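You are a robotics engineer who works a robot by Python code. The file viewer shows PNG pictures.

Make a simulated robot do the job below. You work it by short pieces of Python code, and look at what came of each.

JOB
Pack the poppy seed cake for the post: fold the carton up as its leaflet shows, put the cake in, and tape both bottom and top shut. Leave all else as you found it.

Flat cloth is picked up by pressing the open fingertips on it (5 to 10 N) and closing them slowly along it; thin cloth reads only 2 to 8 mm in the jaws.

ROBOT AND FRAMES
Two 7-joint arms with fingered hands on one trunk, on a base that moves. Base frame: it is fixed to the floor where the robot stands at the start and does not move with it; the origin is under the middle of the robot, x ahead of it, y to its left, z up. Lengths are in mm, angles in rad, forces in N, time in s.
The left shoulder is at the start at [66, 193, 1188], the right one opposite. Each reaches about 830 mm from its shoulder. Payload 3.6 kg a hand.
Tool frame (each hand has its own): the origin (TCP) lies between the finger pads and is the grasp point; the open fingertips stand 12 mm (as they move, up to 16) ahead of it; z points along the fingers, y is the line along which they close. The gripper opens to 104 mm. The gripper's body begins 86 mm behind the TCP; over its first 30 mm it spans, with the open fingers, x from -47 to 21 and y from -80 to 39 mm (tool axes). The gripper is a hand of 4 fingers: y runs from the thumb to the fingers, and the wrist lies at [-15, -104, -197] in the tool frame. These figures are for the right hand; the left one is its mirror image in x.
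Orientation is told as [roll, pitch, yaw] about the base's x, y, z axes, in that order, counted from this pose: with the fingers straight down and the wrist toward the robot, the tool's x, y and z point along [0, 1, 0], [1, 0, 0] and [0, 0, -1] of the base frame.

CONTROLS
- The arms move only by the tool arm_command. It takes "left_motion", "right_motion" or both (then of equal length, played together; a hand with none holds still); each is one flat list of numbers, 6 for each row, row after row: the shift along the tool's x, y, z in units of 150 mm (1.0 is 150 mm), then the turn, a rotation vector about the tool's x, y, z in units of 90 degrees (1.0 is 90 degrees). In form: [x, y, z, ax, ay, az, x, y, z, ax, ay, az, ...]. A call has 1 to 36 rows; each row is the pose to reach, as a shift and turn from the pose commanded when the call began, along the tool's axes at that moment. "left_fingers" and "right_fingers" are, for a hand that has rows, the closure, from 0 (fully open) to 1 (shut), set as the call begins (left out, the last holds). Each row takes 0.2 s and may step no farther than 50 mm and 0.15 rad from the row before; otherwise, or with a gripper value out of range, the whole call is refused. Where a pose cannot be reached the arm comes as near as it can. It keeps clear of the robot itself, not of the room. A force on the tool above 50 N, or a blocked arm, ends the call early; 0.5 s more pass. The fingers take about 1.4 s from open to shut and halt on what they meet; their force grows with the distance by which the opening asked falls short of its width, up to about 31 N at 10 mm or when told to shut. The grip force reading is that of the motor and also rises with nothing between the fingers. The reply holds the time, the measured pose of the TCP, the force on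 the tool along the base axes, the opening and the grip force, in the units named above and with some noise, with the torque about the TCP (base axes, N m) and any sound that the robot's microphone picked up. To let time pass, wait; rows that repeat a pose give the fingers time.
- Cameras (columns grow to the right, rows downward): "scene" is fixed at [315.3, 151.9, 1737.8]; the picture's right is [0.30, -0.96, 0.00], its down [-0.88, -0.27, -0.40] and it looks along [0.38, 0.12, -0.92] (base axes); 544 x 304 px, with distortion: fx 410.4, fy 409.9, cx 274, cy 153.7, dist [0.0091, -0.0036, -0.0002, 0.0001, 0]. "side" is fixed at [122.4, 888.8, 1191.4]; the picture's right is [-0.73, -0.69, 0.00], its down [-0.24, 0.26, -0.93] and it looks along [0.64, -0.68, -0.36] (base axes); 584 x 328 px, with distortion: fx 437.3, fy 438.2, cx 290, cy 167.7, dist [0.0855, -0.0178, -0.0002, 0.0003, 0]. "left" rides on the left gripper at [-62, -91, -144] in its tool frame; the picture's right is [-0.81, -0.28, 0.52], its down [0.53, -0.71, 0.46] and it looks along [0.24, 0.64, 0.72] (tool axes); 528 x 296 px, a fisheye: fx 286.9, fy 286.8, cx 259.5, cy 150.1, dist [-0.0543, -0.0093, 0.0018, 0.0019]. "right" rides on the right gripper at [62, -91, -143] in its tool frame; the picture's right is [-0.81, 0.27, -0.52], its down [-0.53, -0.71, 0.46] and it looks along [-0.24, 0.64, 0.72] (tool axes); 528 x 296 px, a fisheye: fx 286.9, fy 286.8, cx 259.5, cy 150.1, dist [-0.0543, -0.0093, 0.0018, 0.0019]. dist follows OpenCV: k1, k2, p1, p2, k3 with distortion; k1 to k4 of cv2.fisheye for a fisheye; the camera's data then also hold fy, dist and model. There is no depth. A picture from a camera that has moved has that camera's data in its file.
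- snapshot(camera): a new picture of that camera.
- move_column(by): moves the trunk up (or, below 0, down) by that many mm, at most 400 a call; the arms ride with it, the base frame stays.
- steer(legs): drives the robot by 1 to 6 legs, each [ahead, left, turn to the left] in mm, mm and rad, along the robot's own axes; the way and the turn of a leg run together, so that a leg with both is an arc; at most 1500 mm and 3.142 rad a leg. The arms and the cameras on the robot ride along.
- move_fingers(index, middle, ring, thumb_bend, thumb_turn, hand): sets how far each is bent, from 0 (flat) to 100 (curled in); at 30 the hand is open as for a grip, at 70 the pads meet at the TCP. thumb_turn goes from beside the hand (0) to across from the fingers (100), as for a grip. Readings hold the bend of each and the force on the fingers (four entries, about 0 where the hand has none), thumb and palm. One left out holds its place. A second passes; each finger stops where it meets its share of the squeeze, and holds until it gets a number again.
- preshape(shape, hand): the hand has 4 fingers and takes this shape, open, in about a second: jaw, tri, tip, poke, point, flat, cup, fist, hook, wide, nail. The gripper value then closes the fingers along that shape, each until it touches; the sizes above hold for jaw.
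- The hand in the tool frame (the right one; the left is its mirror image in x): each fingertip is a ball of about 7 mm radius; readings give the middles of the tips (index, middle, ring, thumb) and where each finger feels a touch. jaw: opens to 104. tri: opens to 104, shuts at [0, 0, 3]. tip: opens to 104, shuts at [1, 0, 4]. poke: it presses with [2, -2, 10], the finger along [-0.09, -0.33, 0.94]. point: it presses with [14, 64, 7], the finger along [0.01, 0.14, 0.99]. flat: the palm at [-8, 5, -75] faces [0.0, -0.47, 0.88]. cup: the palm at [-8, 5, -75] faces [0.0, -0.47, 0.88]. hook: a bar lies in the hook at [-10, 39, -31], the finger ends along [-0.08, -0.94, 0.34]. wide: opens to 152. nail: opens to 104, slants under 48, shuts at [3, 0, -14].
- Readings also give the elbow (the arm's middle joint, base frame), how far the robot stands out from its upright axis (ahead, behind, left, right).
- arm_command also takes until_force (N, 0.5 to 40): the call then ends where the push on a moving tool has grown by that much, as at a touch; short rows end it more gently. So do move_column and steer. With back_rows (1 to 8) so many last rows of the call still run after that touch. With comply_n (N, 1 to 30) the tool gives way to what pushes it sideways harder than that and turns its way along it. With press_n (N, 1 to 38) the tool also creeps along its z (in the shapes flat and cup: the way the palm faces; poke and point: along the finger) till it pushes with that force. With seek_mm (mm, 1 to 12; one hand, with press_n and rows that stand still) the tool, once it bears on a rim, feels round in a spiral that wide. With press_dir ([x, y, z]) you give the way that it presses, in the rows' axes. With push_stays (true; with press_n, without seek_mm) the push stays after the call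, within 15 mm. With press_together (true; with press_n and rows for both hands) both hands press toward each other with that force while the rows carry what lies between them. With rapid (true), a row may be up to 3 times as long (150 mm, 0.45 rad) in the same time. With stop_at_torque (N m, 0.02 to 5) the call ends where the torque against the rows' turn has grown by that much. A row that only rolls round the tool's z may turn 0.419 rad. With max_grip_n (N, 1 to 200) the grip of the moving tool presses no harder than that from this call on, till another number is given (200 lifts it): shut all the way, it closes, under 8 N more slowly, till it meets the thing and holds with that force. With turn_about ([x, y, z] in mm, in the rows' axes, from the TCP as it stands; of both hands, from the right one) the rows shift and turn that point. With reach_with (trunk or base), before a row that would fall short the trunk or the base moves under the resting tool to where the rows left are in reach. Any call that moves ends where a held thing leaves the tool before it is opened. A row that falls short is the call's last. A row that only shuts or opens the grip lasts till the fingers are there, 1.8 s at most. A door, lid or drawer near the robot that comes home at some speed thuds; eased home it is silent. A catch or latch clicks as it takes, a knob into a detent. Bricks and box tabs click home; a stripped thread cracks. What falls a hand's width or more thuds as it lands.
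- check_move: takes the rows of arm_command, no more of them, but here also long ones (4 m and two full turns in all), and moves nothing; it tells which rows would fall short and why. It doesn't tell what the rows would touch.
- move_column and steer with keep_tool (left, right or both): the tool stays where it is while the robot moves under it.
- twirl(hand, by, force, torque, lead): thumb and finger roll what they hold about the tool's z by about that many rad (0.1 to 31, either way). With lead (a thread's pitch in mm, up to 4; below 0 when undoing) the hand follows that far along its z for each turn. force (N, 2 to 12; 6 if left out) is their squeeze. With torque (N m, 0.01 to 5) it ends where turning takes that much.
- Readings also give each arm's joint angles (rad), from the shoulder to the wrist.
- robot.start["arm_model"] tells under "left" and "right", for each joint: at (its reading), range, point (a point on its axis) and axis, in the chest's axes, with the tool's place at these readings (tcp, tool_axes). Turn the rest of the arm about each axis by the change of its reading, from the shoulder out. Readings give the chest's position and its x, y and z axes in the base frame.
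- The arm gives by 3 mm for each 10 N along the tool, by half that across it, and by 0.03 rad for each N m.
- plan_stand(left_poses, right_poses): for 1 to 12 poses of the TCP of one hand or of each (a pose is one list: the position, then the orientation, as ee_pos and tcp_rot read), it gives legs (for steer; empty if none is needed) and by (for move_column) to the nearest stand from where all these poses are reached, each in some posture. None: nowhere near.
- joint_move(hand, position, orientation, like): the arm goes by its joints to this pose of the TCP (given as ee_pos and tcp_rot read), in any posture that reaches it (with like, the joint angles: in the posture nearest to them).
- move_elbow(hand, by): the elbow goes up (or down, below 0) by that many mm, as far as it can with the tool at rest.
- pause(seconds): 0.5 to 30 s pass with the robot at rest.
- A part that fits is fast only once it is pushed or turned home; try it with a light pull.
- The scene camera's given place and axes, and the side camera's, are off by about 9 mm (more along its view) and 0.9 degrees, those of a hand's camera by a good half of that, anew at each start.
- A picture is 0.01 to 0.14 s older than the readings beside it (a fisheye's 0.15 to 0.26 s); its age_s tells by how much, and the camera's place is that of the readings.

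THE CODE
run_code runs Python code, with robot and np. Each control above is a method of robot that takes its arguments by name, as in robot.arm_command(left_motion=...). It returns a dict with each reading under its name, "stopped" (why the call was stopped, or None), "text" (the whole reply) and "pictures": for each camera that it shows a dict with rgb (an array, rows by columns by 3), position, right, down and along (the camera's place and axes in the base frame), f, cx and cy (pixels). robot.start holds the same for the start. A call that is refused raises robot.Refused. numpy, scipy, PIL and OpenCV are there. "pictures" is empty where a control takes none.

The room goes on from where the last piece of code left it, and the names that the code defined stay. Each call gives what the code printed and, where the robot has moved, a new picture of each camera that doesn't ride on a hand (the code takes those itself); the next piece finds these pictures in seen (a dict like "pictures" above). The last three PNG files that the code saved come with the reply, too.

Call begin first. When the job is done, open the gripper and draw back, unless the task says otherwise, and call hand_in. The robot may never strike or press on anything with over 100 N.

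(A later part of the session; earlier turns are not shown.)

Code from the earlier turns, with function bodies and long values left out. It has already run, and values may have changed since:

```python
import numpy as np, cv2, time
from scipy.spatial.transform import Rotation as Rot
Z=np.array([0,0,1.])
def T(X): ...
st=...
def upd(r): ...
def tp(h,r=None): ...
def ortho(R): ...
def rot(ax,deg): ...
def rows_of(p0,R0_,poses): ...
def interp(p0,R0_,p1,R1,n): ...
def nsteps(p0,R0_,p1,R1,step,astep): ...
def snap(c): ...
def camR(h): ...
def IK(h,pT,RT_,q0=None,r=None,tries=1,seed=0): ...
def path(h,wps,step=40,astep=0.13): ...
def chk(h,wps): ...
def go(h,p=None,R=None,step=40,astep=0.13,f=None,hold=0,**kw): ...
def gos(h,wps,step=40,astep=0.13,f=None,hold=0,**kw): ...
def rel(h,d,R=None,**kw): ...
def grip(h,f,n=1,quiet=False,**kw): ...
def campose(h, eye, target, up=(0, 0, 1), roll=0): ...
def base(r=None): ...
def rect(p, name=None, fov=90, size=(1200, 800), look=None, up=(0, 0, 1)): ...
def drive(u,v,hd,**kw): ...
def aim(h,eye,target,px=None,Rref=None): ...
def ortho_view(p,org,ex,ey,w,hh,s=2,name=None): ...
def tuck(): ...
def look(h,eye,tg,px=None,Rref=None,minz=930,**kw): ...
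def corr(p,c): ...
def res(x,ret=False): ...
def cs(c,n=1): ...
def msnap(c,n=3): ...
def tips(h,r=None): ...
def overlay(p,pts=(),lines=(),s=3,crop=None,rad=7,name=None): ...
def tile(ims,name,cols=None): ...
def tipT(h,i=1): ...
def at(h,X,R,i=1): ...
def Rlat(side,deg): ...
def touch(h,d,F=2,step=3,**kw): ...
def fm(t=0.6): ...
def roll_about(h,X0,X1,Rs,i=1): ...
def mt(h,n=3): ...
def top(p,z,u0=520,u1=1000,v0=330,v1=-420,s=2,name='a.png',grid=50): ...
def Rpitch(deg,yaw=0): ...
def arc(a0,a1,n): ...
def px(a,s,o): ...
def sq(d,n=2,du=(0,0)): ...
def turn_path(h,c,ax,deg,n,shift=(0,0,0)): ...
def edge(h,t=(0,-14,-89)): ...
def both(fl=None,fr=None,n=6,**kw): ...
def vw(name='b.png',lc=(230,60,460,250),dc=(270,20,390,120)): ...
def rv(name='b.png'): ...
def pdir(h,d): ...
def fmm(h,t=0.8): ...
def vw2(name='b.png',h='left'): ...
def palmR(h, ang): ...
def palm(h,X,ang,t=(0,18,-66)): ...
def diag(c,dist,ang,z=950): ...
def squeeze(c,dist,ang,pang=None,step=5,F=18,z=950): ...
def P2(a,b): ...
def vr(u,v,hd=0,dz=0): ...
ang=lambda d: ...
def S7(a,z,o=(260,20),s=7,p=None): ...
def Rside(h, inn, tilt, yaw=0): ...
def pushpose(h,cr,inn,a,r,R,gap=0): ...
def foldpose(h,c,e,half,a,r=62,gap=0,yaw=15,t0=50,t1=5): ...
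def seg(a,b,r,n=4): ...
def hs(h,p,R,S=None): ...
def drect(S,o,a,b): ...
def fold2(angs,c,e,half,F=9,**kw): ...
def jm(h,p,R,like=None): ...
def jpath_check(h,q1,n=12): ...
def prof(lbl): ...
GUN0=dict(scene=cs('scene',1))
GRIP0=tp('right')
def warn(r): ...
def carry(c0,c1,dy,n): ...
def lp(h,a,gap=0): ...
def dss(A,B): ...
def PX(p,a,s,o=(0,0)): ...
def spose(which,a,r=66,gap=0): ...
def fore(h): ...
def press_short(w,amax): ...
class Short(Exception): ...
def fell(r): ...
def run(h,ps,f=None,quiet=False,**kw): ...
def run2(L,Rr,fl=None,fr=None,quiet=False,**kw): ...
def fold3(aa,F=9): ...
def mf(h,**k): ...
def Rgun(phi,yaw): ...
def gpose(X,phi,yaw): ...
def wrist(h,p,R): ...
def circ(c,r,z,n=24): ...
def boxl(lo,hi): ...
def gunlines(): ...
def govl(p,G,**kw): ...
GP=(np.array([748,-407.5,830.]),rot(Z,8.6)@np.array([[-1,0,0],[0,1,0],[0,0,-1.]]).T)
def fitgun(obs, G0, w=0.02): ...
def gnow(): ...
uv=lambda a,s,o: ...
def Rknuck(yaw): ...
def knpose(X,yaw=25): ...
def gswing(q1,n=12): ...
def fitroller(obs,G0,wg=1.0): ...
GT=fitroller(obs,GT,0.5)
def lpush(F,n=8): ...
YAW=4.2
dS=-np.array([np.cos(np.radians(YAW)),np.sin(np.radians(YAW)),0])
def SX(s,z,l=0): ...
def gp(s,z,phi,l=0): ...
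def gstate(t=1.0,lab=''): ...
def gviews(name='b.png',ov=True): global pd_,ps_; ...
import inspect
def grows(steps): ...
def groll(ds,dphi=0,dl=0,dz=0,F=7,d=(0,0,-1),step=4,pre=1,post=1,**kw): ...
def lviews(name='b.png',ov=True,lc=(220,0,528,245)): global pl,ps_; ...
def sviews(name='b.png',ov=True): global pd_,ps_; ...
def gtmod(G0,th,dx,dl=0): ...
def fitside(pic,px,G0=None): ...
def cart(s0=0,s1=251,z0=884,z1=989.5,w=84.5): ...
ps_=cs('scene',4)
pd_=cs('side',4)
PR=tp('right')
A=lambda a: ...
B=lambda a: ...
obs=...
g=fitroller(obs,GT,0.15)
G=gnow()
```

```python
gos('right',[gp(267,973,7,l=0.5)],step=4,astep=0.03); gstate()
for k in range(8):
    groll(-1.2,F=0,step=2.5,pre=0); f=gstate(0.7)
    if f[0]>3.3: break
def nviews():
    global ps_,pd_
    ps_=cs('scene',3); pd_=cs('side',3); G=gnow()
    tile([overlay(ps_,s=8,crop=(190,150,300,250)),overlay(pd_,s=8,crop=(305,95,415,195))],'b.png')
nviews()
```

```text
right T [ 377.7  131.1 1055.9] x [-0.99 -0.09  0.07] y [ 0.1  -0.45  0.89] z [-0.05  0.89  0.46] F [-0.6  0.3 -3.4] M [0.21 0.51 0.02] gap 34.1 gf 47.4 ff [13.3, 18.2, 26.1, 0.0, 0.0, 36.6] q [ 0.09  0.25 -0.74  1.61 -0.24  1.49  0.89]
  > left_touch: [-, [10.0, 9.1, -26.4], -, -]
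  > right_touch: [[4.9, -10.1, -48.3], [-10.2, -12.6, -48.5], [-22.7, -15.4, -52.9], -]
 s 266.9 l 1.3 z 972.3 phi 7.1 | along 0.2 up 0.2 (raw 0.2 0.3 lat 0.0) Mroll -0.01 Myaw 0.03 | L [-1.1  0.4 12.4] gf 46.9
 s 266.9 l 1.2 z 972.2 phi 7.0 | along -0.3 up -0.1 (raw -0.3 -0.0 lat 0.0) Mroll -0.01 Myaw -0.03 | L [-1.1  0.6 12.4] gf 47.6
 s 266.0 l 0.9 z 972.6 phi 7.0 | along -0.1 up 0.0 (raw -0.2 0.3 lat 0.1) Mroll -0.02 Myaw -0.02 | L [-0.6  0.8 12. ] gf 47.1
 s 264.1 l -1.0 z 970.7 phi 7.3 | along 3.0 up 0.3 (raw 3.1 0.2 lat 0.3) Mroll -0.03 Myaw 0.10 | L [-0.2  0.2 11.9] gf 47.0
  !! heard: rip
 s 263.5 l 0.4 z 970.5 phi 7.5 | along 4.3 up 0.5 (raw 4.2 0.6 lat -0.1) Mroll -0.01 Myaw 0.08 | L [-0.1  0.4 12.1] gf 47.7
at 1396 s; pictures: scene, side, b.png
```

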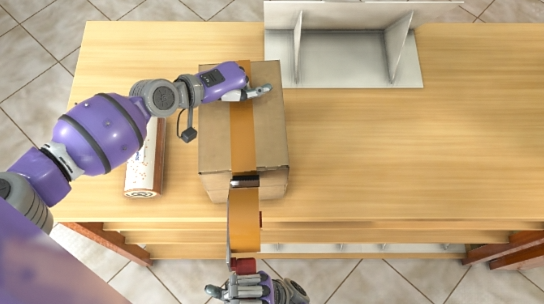

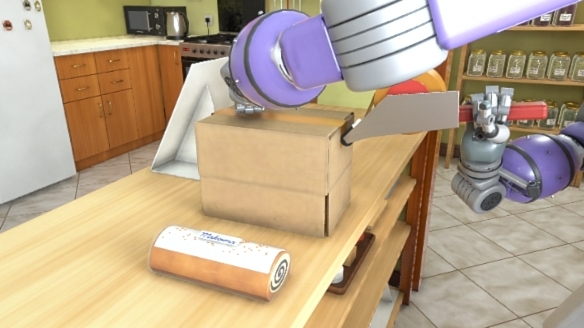

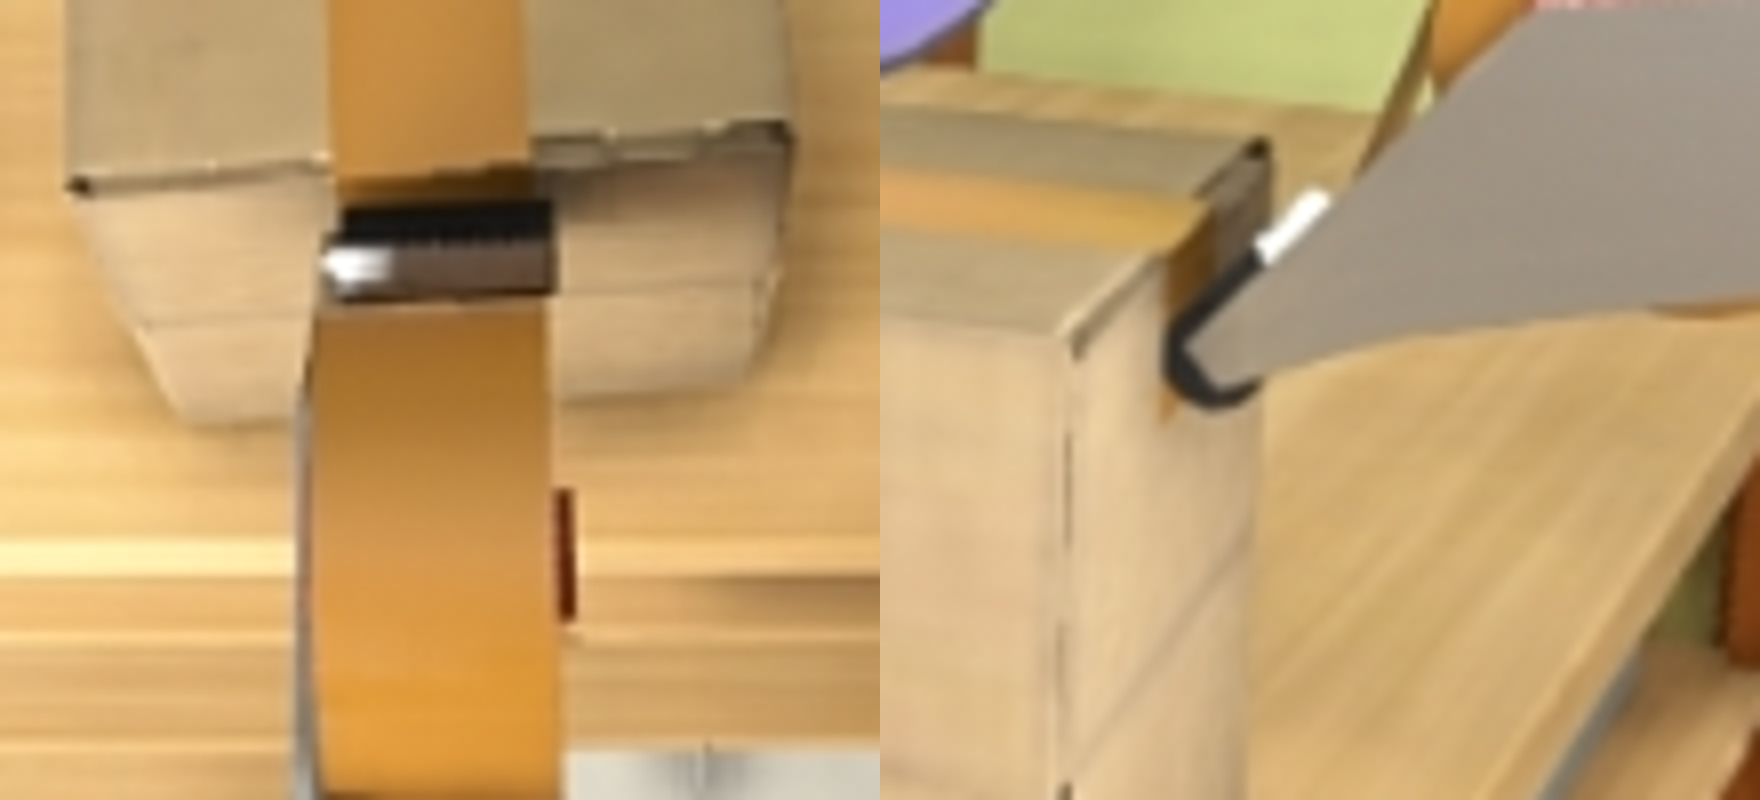

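```python
groll(0,dz=-18,F=4.5,d=-dS,step=2.5); gstate()
groll(0,dz=-19,F=4.5,d=-dS,step=2.5); gstate()
nviews()
```

```text
!! heard: rip
 s 263.4 l -1.8 z 952.0 phi 7.6 | along 3.7 up 0.1 (raw 3.7 0.2 lat -0.1) Mroll 0.04 Myaw 0.01 | L [-0.2  0.8 12. ] gf 48.4
 s 263.1 l -1.1 z 933.2 phi 7.6 | along 4.4 up 0.4 (raw 4.4 0.5 lat -0.3) Mroll 0.00 Myaw 0.03 | L [-0.1  0.6 11.8] gf 49.2
at 1403 s; pictures: scene, side, b.png
```

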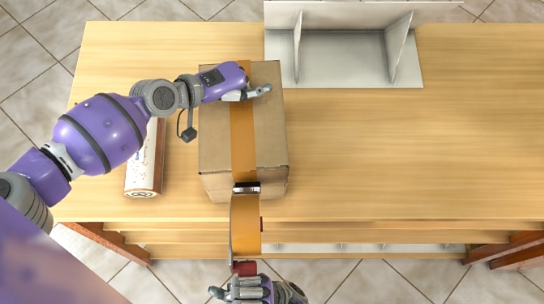

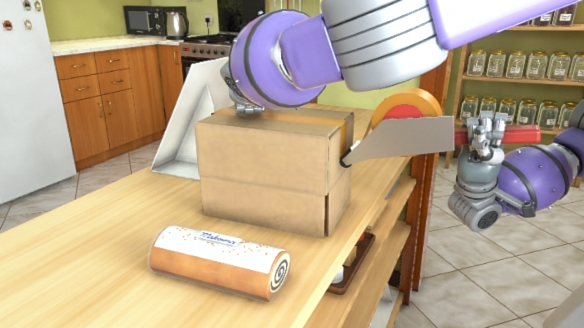

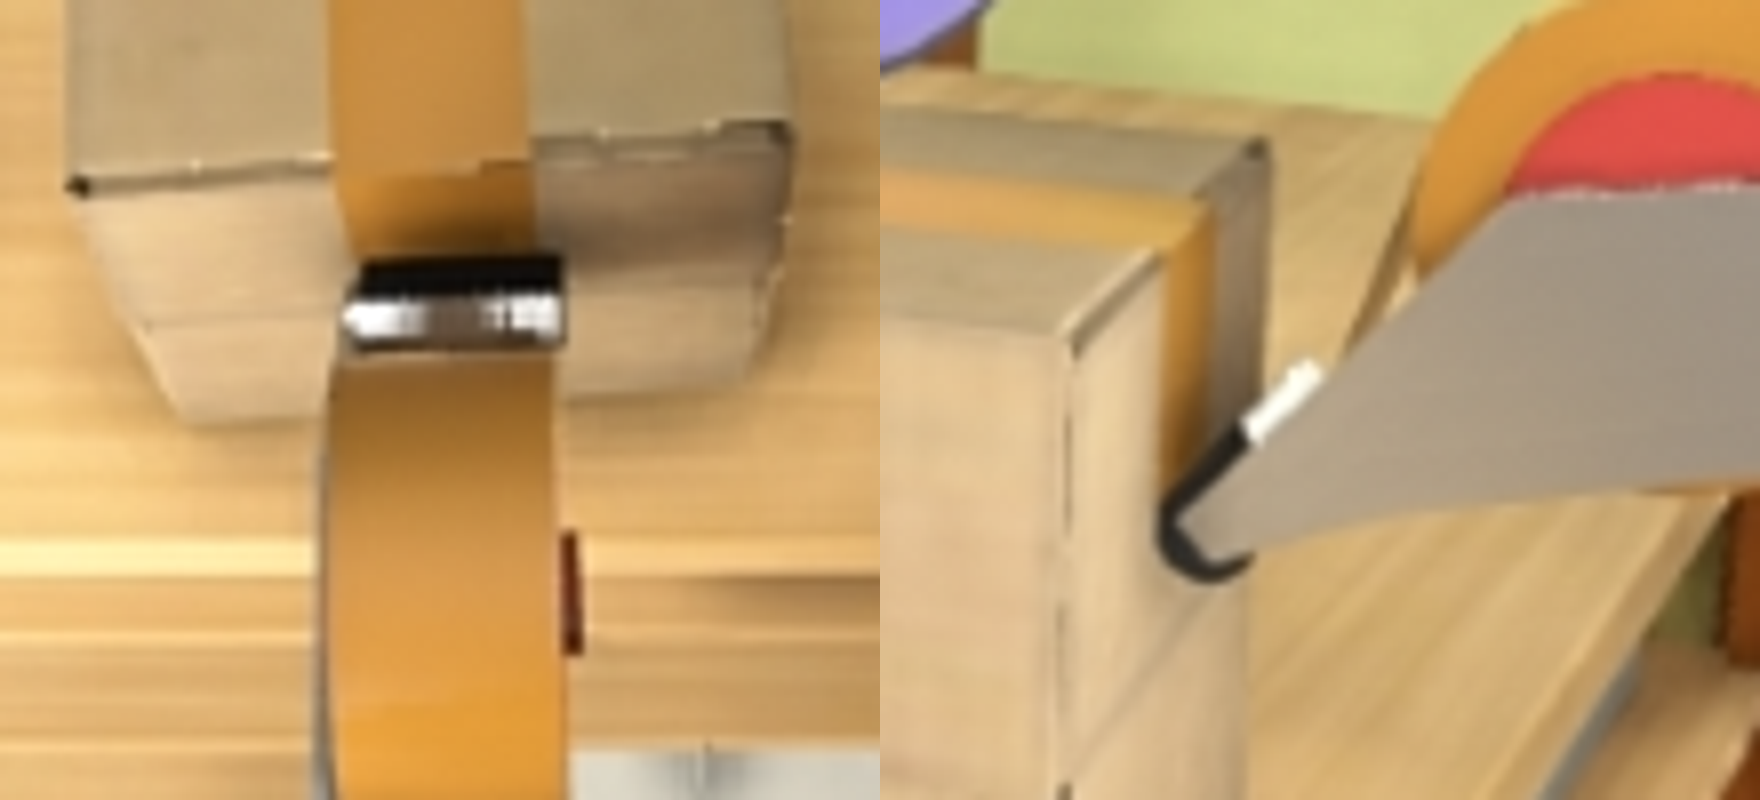

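```python
groll(2,F=0,pre=0); gstate()
groll(0,dphi=20,F=0,pre=0); gstate()
groll(0,dphi=18,F=0,pre=0); gstate()
sviews()
```

```text
s 264.5 l -0.7 z 934.6 phi 7.2 | along 1.0 up 0.1 (raw 1.0 0.2 lat -0.0) Mroll 0.00 Myaw 0.01 | L [-0.7  0.6 12.3] gf 47.4
 s 265.0 l 0.6 z 935.0 phi 26.9 | along -0.0 up 0.1 (raw 0.0 0.0 lat 0.3) Mroll -0.03 Myaw 0.04 | L [-0.6  0.3 12.2] gf 48.3
 s 262.7 l 1.5 z 936.3 phi 44.6 | along 0.2 up 0.4 (raw 0.4 0.2 lat 0.1) Mroll -0.03 Myaw 0.01 | L [-0.7  0.4 12.3] gf 47.6
at 1413 s; pictures: scene, side, b.png
```

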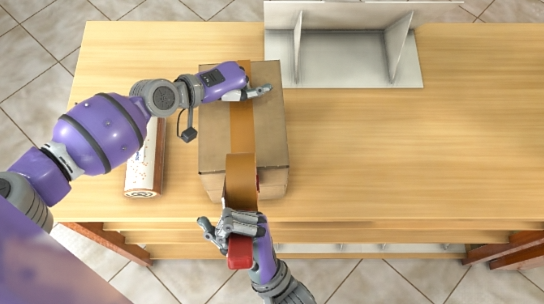

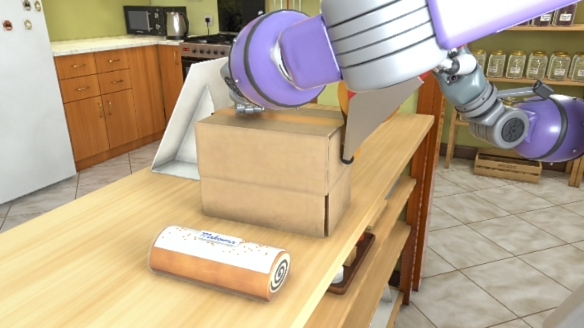

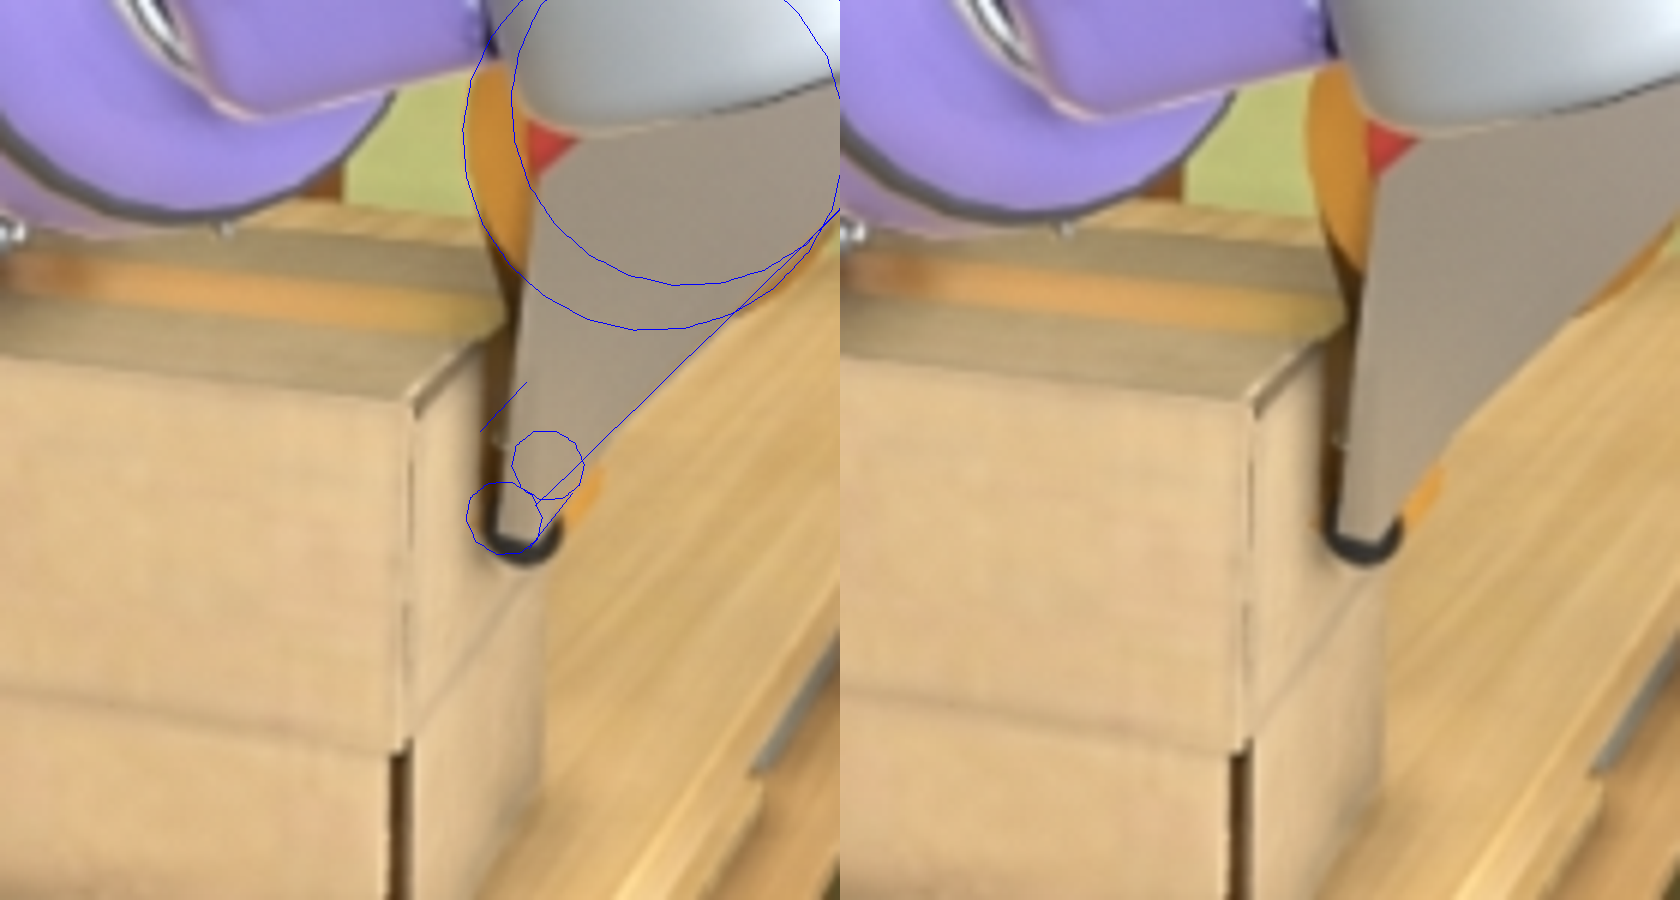

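```python
for k in range(4):
    r=groll(0,dphi=3,F=0,pre=0); gstate(0.7)
sviews()
```

```text
s 263.2 l 2.7 z 937.7 phi 47.6 | along -0.2 up 0.2 (raw -0.2 0.2 lat -0.0) Mroll -0.05 Myaw -0.02 | L [-0.8  0.9 12.2] gf 48.0
 s 263.7 l -0.0 z 937.6 phi 50.4 | along -0.0 up -0.1 (raw -0.0 -0.1 lat -0.0) Mroll 0.03 Myaw -0.02 | L [-0.7  0.4 12. ] gf 47.6
 s 262.6 l 0.9 z 938.3 phi 53.6 | along 0.0 up 0.2 (raw -0.1 0.3 lat 0.2) Mroll -0.00 Myaw -0.05 | L [-0.3  0.3 12.3] gf 47.9
 s 263.2 l 1.2 z 939.1 phi 56.5 | along 0.3 up -0.1 (raw 0.3 -0.1 lat 0.1) Mroll -0.03 Myaw 0.01 | L [-0.6  0.6 12.2] gf 48.1
at 1419 s; pictures: scene, side, b.png
```

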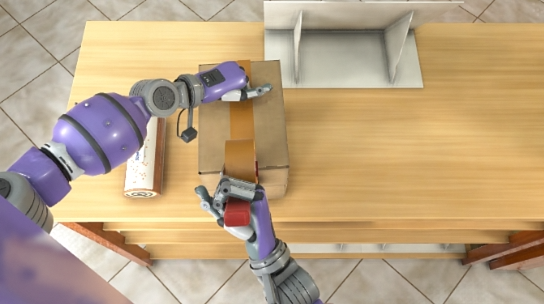

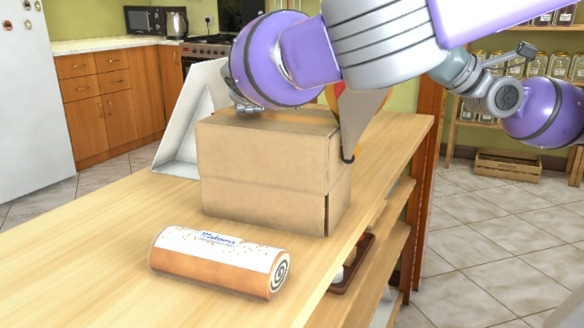

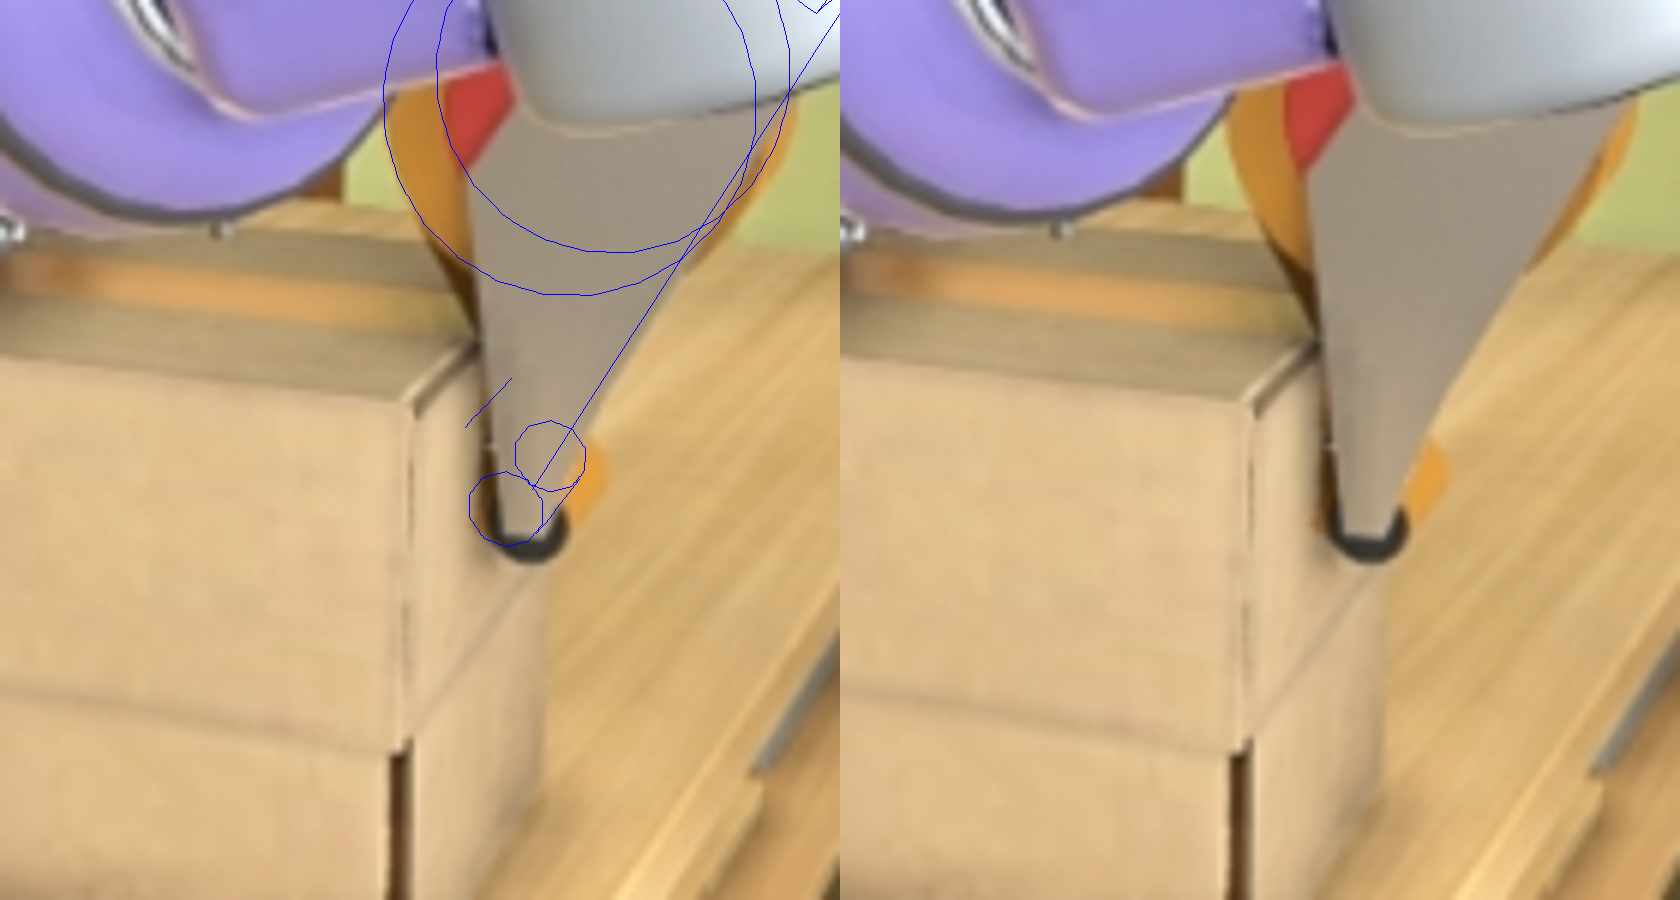

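```python
for k in range(5):
    r=groll(-2.5,dz=0.5,F=0,pre=0); f=gstate(0.7)
    if f[0]>3 or 'heard' in r['text']: break
sviews()
```

```text
s 262.0 l 0.6 z 938.9 phi 56.8 | along 1.3 up 0.8 (raw 1.6 0.7 lat 0.4) Mroll -0.15 Myaw 0.05 | L [-0.3  0.4 12. ] gf 49.1
  !! heard: snap
 s 261.1 l 3.0 z 937.1 phi 57.1 | along 1.6 up 0.2 (raw 1.8 0.1 lat 0.4) Mroll -0.05 Myaw 0.04 | L [ 0.   0.4 12.2] gf 49.1
at 1421 s; pictures: scene, side, b.png
```

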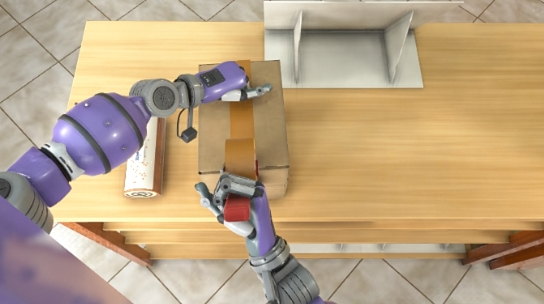

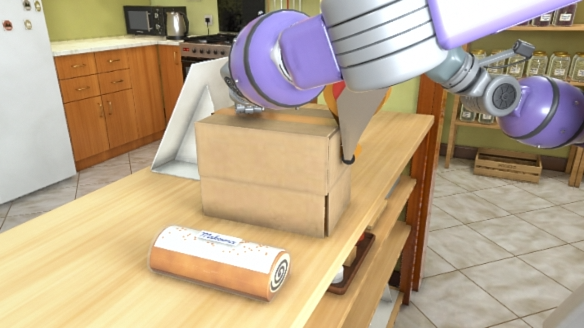

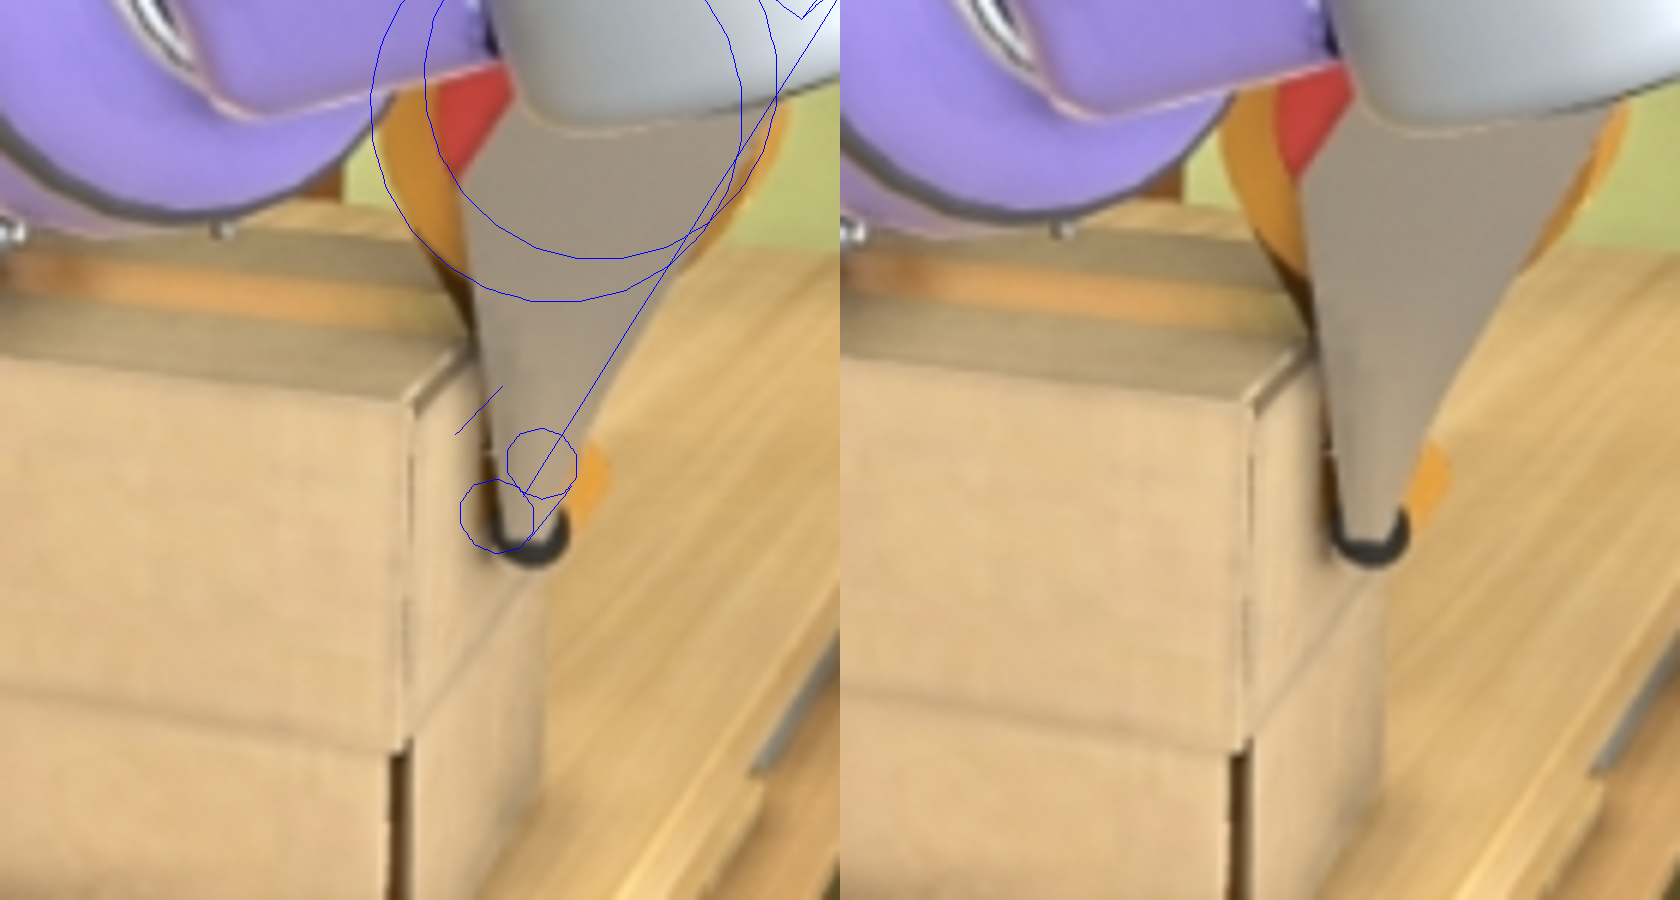

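```python
groll(12,F=0,pre=0,step=3); gstate(0.6)
groll(25,dphi=-20,dz=5,F=0,pre=0,step=4); gstate(0.6)
nviews()
```

```text
s 270.1 l 1.6 z 938.2 phi 56.4 | along -0.2 up -0.0 (raw 0.1 -0.1 lat 0.4) Mroll -0.03 Myaw -0.02 | L [-0.7  0.4 12. ] gf 47.2
 s 294.9 l -0.3 z 942.6 phi 36.7 | along -0.1 up -0.1 (raw -0.1 0.0 lat -0.1) Mroll 0.02 Myaw -0.00 | L [-0.5  0.4 12.7] gf 47.5
at 1428 s; pictures: scene, side, b.png
```

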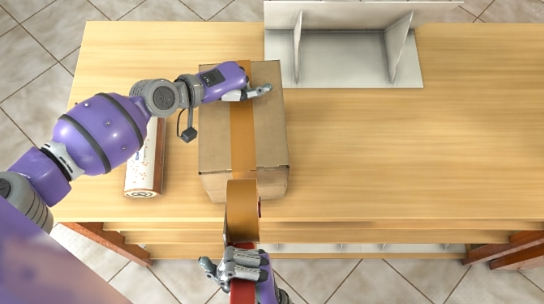

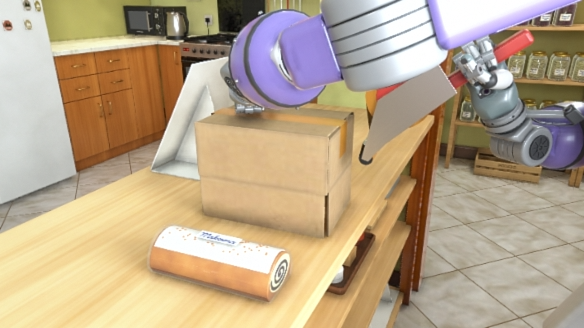

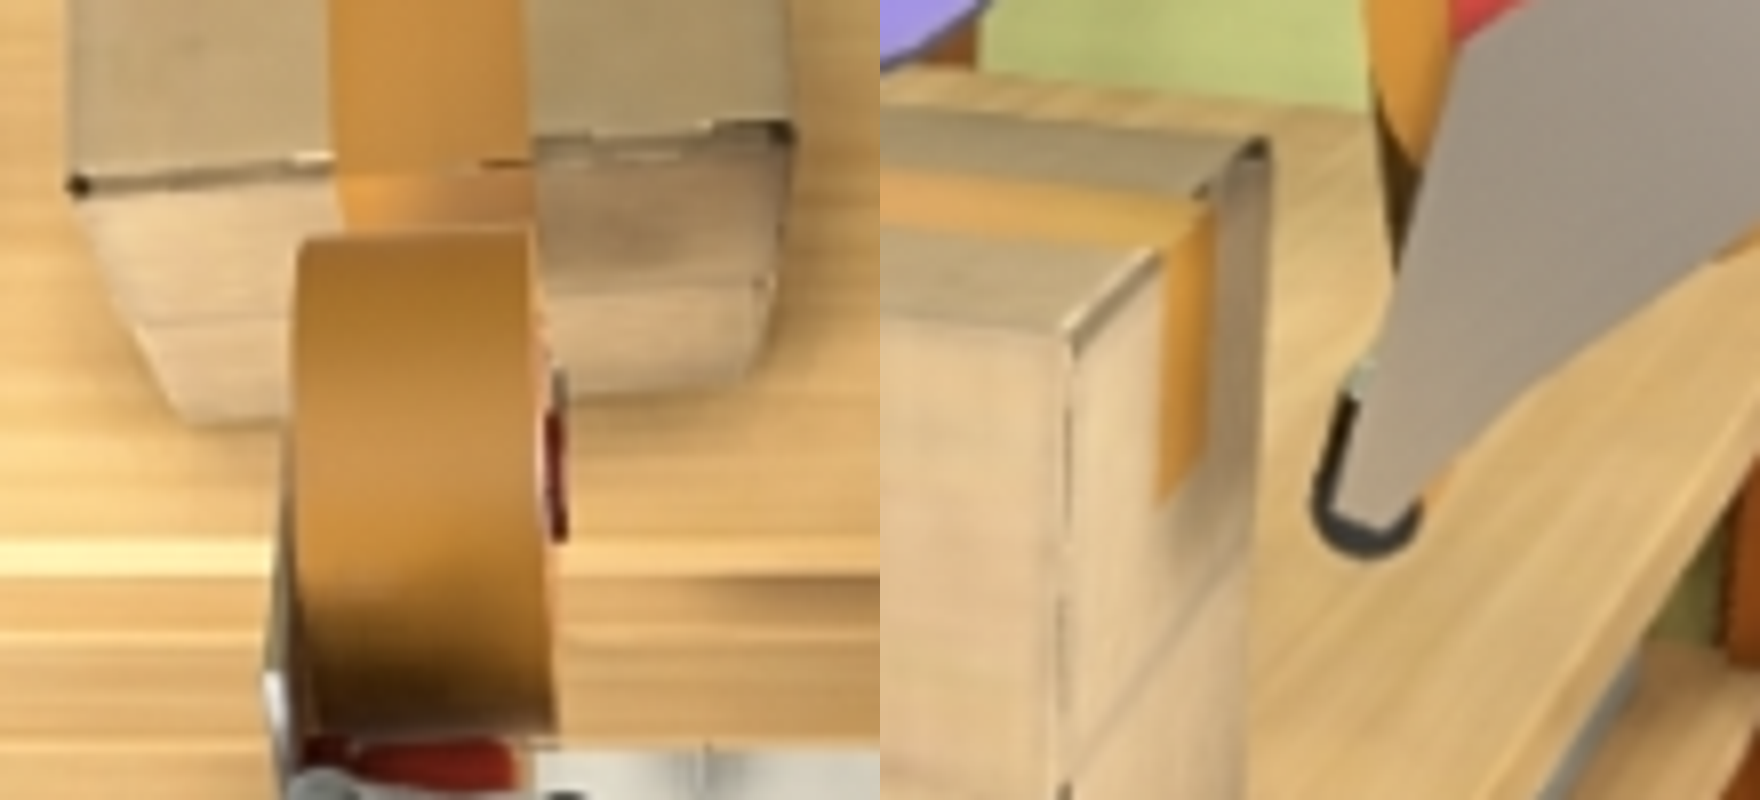

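```python
P,R=tp('left')
run('left',[(P+Z*k,R) for k in (1,2,4,7,11,18,28,40)],quiet=True)
print(tp('left')[0], st.r['left_joint angles'])
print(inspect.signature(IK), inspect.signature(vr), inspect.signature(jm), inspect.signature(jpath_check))
P,R=tp('left')
for eye in [(900,330,1080),(890,300,1100),(900,300,1150),(880,330,1050)]:
    for px in [(400,100),(330,60),(450,200)]:
        try:
            p,Rr=aim('left',eye,(871,107,950),px=px,Rref=R)
            ang=np.degrees(np.linalg.norm(Rot.from_matrix(R.T@Rr).as_rotvec()))
            print(eye,px,p.round(),'turn %.0f'%ang,Rr[:,2].round(2),chk('left',[(p,Rr)]))
        except Exception as e: print(eye,px,e)
```

```text
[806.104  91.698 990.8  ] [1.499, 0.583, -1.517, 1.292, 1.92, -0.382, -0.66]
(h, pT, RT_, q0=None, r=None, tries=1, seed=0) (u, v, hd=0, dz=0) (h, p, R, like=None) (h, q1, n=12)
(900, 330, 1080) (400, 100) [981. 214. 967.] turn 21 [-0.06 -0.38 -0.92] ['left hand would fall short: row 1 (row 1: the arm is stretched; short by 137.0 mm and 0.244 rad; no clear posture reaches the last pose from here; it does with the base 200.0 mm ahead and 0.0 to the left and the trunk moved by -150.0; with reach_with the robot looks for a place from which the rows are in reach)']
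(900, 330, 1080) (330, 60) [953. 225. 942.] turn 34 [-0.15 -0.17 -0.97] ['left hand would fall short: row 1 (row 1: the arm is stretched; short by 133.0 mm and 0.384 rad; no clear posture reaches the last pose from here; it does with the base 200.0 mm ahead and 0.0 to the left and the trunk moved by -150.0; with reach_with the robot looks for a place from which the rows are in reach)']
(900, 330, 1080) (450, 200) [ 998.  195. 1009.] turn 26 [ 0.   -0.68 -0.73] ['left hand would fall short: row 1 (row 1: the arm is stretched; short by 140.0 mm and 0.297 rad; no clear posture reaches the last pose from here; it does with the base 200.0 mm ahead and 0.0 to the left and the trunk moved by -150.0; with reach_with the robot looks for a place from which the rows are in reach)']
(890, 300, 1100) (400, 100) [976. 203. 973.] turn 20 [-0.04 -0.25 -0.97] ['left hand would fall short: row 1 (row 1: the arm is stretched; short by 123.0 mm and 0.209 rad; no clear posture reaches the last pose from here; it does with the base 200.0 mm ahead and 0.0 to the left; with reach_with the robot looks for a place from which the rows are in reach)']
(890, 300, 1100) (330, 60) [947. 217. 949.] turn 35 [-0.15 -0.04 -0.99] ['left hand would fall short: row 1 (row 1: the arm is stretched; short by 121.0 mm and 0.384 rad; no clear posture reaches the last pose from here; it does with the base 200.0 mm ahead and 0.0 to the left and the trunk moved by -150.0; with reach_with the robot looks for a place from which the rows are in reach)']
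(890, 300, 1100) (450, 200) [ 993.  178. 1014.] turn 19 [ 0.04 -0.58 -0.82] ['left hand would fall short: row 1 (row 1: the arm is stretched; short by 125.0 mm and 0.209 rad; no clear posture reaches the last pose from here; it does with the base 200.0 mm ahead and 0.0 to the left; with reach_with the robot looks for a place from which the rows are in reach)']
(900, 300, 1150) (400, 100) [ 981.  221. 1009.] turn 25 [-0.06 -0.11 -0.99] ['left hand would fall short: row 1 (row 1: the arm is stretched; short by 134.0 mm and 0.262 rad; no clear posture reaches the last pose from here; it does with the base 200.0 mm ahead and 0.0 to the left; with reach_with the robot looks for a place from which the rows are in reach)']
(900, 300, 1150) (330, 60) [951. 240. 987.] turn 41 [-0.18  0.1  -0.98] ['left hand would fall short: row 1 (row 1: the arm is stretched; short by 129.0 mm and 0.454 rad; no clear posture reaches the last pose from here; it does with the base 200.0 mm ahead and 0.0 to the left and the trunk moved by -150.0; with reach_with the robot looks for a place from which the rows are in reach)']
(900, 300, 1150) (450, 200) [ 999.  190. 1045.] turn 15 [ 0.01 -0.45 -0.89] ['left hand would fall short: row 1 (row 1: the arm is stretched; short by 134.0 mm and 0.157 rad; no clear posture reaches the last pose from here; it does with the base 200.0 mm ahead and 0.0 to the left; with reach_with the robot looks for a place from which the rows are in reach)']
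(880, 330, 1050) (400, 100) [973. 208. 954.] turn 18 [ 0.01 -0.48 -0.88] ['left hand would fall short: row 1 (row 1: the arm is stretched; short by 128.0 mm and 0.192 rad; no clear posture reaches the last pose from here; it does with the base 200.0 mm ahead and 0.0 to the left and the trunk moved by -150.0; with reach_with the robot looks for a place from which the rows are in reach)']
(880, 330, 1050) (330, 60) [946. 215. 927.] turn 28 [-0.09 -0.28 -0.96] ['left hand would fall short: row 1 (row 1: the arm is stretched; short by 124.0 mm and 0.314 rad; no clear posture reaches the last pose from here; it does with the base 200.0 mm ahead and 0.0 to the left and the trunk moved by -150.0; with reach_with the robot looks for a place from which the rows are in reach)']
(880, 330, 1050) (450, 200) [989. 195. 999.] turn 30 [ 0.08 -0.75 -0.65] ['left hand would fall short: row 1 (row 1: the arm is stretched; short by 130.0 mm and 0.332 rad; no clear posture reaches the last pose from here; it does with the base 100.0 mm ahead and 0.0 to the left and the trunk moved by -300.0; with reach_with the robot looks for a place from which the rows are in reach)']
at 1430 s; pictures: scene, side
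```

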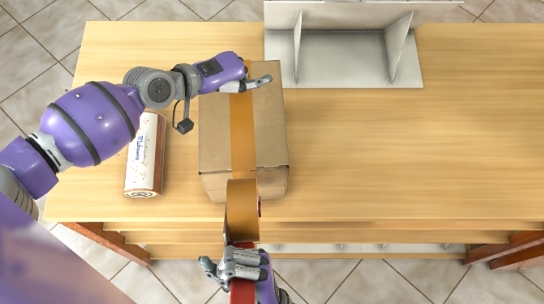

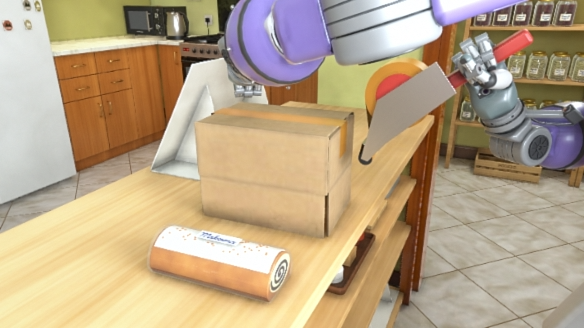

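```python
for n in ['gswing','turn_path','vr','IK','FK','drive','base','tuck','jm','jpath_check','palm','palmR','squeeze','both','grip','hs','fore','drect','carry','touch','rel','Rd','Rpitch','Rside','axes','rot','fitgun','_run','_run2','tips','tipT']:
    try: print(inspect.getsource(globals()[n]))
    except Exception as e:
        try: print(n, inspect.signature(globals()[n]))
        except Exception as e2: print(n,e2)
print('GP',GP); print('GRIP0',GRIP0); print(GUN0.keys()); print(GT)
print(st.r['right_joint angles'],tp('right'))
```

```text
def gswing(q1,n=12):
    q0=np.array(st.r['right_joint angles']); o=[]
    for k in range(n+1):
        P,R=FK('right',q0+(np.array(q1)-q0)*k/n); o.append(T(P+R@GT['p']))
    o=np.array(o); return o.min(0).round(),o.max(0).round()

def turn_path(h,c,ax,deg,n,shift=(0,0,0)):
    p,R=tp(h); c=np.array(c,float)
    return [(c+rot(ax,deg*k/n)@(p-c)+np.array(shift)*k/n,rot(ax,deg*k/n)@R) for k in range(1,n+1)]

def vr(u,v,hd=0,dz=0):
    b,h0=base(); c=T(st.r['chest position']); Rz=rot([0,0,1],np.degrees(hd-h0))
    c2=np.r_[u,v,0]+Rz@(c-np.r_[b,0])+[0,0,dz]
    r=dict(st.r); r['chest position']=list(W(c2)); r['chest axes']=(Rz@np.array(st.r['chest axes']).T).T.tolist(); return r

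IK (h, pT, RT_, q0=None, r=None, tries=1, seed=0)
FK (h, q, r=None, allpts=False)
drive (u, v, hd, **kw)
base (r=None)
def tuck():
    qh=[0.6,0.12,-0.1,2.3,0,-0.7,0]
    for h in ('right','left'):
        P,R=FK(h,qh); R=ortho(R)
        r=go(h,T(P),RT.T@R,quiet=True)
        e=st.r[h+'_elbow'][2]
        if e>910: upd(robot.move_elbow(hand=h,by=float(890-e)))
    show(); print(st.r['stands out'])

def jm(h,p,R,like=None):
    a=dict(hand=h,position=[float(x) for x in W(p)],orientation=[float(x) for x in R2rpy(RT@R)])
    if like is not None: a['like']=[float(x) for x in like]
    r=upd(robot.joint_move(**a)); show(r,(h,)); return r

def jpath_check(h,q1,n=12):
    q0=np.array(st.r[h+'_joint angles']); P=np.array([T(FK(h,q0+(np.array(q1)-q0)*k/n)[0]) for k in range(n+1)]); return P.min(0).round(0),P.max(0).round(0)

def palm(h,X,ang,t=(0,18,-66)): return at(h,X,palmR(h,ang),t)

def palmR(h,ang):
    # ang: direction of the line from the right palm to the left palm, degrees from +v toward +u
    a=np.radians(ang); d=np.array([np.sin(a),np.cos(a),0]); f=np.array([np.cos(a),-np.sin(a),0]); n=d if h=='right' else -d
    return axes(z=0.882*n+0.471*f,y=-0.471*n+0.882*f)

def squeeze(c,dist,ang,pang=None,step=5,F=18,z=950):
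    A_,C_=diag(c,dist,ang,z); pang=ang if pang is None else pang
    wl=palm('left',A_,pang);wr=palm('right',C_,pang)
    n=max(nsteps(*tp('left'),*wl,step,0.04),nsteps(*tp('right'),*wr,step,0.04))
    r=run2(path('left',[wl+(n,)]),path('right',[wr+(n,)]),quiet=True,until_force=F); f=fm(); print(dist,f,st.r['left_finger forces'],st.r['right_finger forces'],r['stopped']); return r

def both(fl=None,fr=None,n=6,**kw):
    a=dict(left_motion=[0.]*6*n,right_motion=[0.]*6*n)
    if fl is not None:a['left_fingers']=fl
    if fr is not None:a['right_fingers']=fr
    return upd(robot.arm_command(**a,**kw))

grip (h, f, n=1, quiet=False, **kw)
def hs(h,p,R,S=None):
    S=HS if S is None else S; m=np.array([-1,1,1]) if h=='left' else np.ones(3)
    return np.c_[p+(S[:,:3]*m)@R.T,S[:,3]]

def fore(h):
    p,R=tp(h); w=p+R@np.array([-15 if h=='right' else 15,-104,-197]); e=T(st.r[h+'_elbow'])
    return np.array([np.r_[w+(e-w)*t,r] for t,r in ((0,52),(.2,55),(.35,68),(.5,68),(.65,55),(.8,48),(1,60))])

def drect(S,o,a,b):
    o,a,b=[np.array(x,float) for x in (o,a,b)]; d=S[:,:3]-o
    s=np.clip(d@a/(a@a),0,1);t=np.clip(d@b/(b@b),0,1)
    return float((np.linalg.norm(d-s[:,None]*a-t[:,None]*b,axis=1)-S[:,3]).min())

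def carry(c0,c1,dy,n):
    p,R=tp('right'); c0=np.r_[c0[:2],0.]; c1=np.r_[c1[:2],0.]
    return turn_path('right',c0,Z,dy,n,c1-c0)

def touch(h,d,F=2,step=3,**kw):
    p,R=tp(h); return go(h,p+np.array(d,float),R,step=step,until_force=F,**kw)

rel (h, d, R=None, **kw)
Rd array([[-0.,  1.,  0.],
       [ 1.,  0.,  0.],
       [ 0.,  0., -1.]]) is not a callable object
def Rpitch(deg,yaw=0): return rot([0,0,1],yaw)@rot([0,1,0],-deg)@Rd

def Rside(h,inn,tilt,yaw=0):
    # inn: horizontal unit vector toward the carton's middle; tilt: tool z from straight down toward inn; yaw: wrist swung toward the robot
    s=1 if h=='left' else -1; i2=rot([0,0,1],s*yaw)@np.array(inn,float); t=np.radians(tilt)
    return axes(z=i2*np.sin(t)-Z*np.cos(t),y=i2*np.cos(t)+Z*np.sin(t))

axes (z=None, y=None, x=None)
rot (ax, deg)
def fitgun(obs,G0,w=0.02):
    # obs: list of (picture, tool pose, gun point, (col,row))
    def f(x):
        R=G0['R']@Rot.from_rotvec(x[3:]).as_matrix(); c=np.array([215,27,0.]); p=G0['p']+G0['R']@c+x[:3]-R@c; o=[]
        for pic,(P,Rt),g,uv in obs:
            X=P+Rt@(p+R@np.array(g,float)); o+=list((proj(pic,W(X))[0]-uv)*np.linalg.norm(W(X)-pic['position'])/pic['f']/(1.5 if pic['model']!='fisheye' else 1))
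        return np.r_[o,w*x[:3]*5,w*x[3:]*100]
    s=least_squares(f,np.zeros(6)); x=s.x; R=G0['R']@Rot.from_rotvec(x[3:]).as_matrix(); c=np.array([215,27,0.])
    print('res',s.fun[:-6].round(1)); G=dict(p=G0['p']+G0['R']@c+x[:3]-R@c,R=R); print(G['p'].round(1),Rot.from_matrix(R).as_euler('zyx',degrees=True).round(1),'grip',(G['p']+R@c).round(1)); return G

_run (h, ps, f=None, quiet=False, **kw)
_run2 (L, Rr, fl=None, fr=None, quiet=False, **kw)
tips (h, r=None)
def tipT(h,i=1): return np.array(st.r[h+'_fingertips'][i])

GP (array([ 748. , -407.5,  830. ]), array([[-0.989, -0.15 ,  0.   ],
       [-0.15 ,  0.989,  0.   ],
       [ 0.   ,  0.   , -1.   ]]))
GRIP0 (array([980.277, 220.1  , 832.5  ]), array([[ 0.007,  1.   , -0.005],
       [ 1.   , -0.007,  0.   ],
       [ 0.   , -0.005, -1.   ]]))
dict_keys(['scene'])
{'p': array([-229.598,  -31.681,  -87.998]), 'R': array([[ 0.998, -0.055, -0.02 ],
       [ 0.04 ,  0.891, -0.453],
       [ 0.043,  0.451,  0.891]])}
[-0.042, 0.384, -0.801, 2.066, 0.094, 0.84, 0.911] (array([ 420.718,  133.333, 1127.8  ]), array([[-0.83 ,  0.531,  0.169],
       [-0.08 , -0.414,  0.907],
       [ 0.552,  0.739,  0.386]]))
at 1430 s; pictures: none, as the robot has not moved
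```

```python
P,R=tp('left')
gos('left',[(P+[0,0,70],R),(np.array([640,300,1080.]),R)],step=30)
r=upd(robot.move_elbow(hand='left',by=-200)); print(T(r['left_elbow']))
def gtool(G): 
    R=G[1]@GT['R'].T; return (G[0]-R@GT['p'],R)
def gpark(com,yaw,z=830):
    R=rot(Z,yaw)@np.array([[-1,0,0],[0,1,0],[0,0,-1.]]); X=np.r_[com,z]-R@[121,59,0]; return (X,R)
print(IK('right',*gtool(GP),r=vr(70,-170,0,-90),tries=4))
```

```text
left T [ 639.7  301.8 1080.5] x [ 0.82  0.57 -0.  ] y [ 0.53 -0.75  0.41] z [ 0.23 -0.33 -0.91] F [ 0.6 -0.6 -0.3] M [-0.    0.03  0.  ] gap 0.0 gf 31.0 ff [0.1, 0.1, 0.0, 0.0, 0.0, 0.0] q [ 1.51  1.45 -1.43  1.96  2.27 -0.55 -0.94]
  > right_touch: [[5.3, -10.0, -49.6], [-10.0, -12.5, -47.4], [-24.0, -15.9, -53.8], -]
[ 307.164  481.895 1065.3  ]
[(0.0, array([ 1.106,  0.703, -1.165,  0.79 , -0.807,  1.521,  1.126])), (0.0, array([ 1.594,  0.587, -2.546,  0.79 ,  0.309,  1.412,  0.7  ])), (0.0, array([1.594, 0.147, 2.546, 0.79 , 1.48 , 1.785, 0.404])), (0.0, array([ 1.465,  0.028,  2.11 ,  0.787, -1.212, -1.973, -2.71 ]))]
at 1435 s; pictures: scene, side
```

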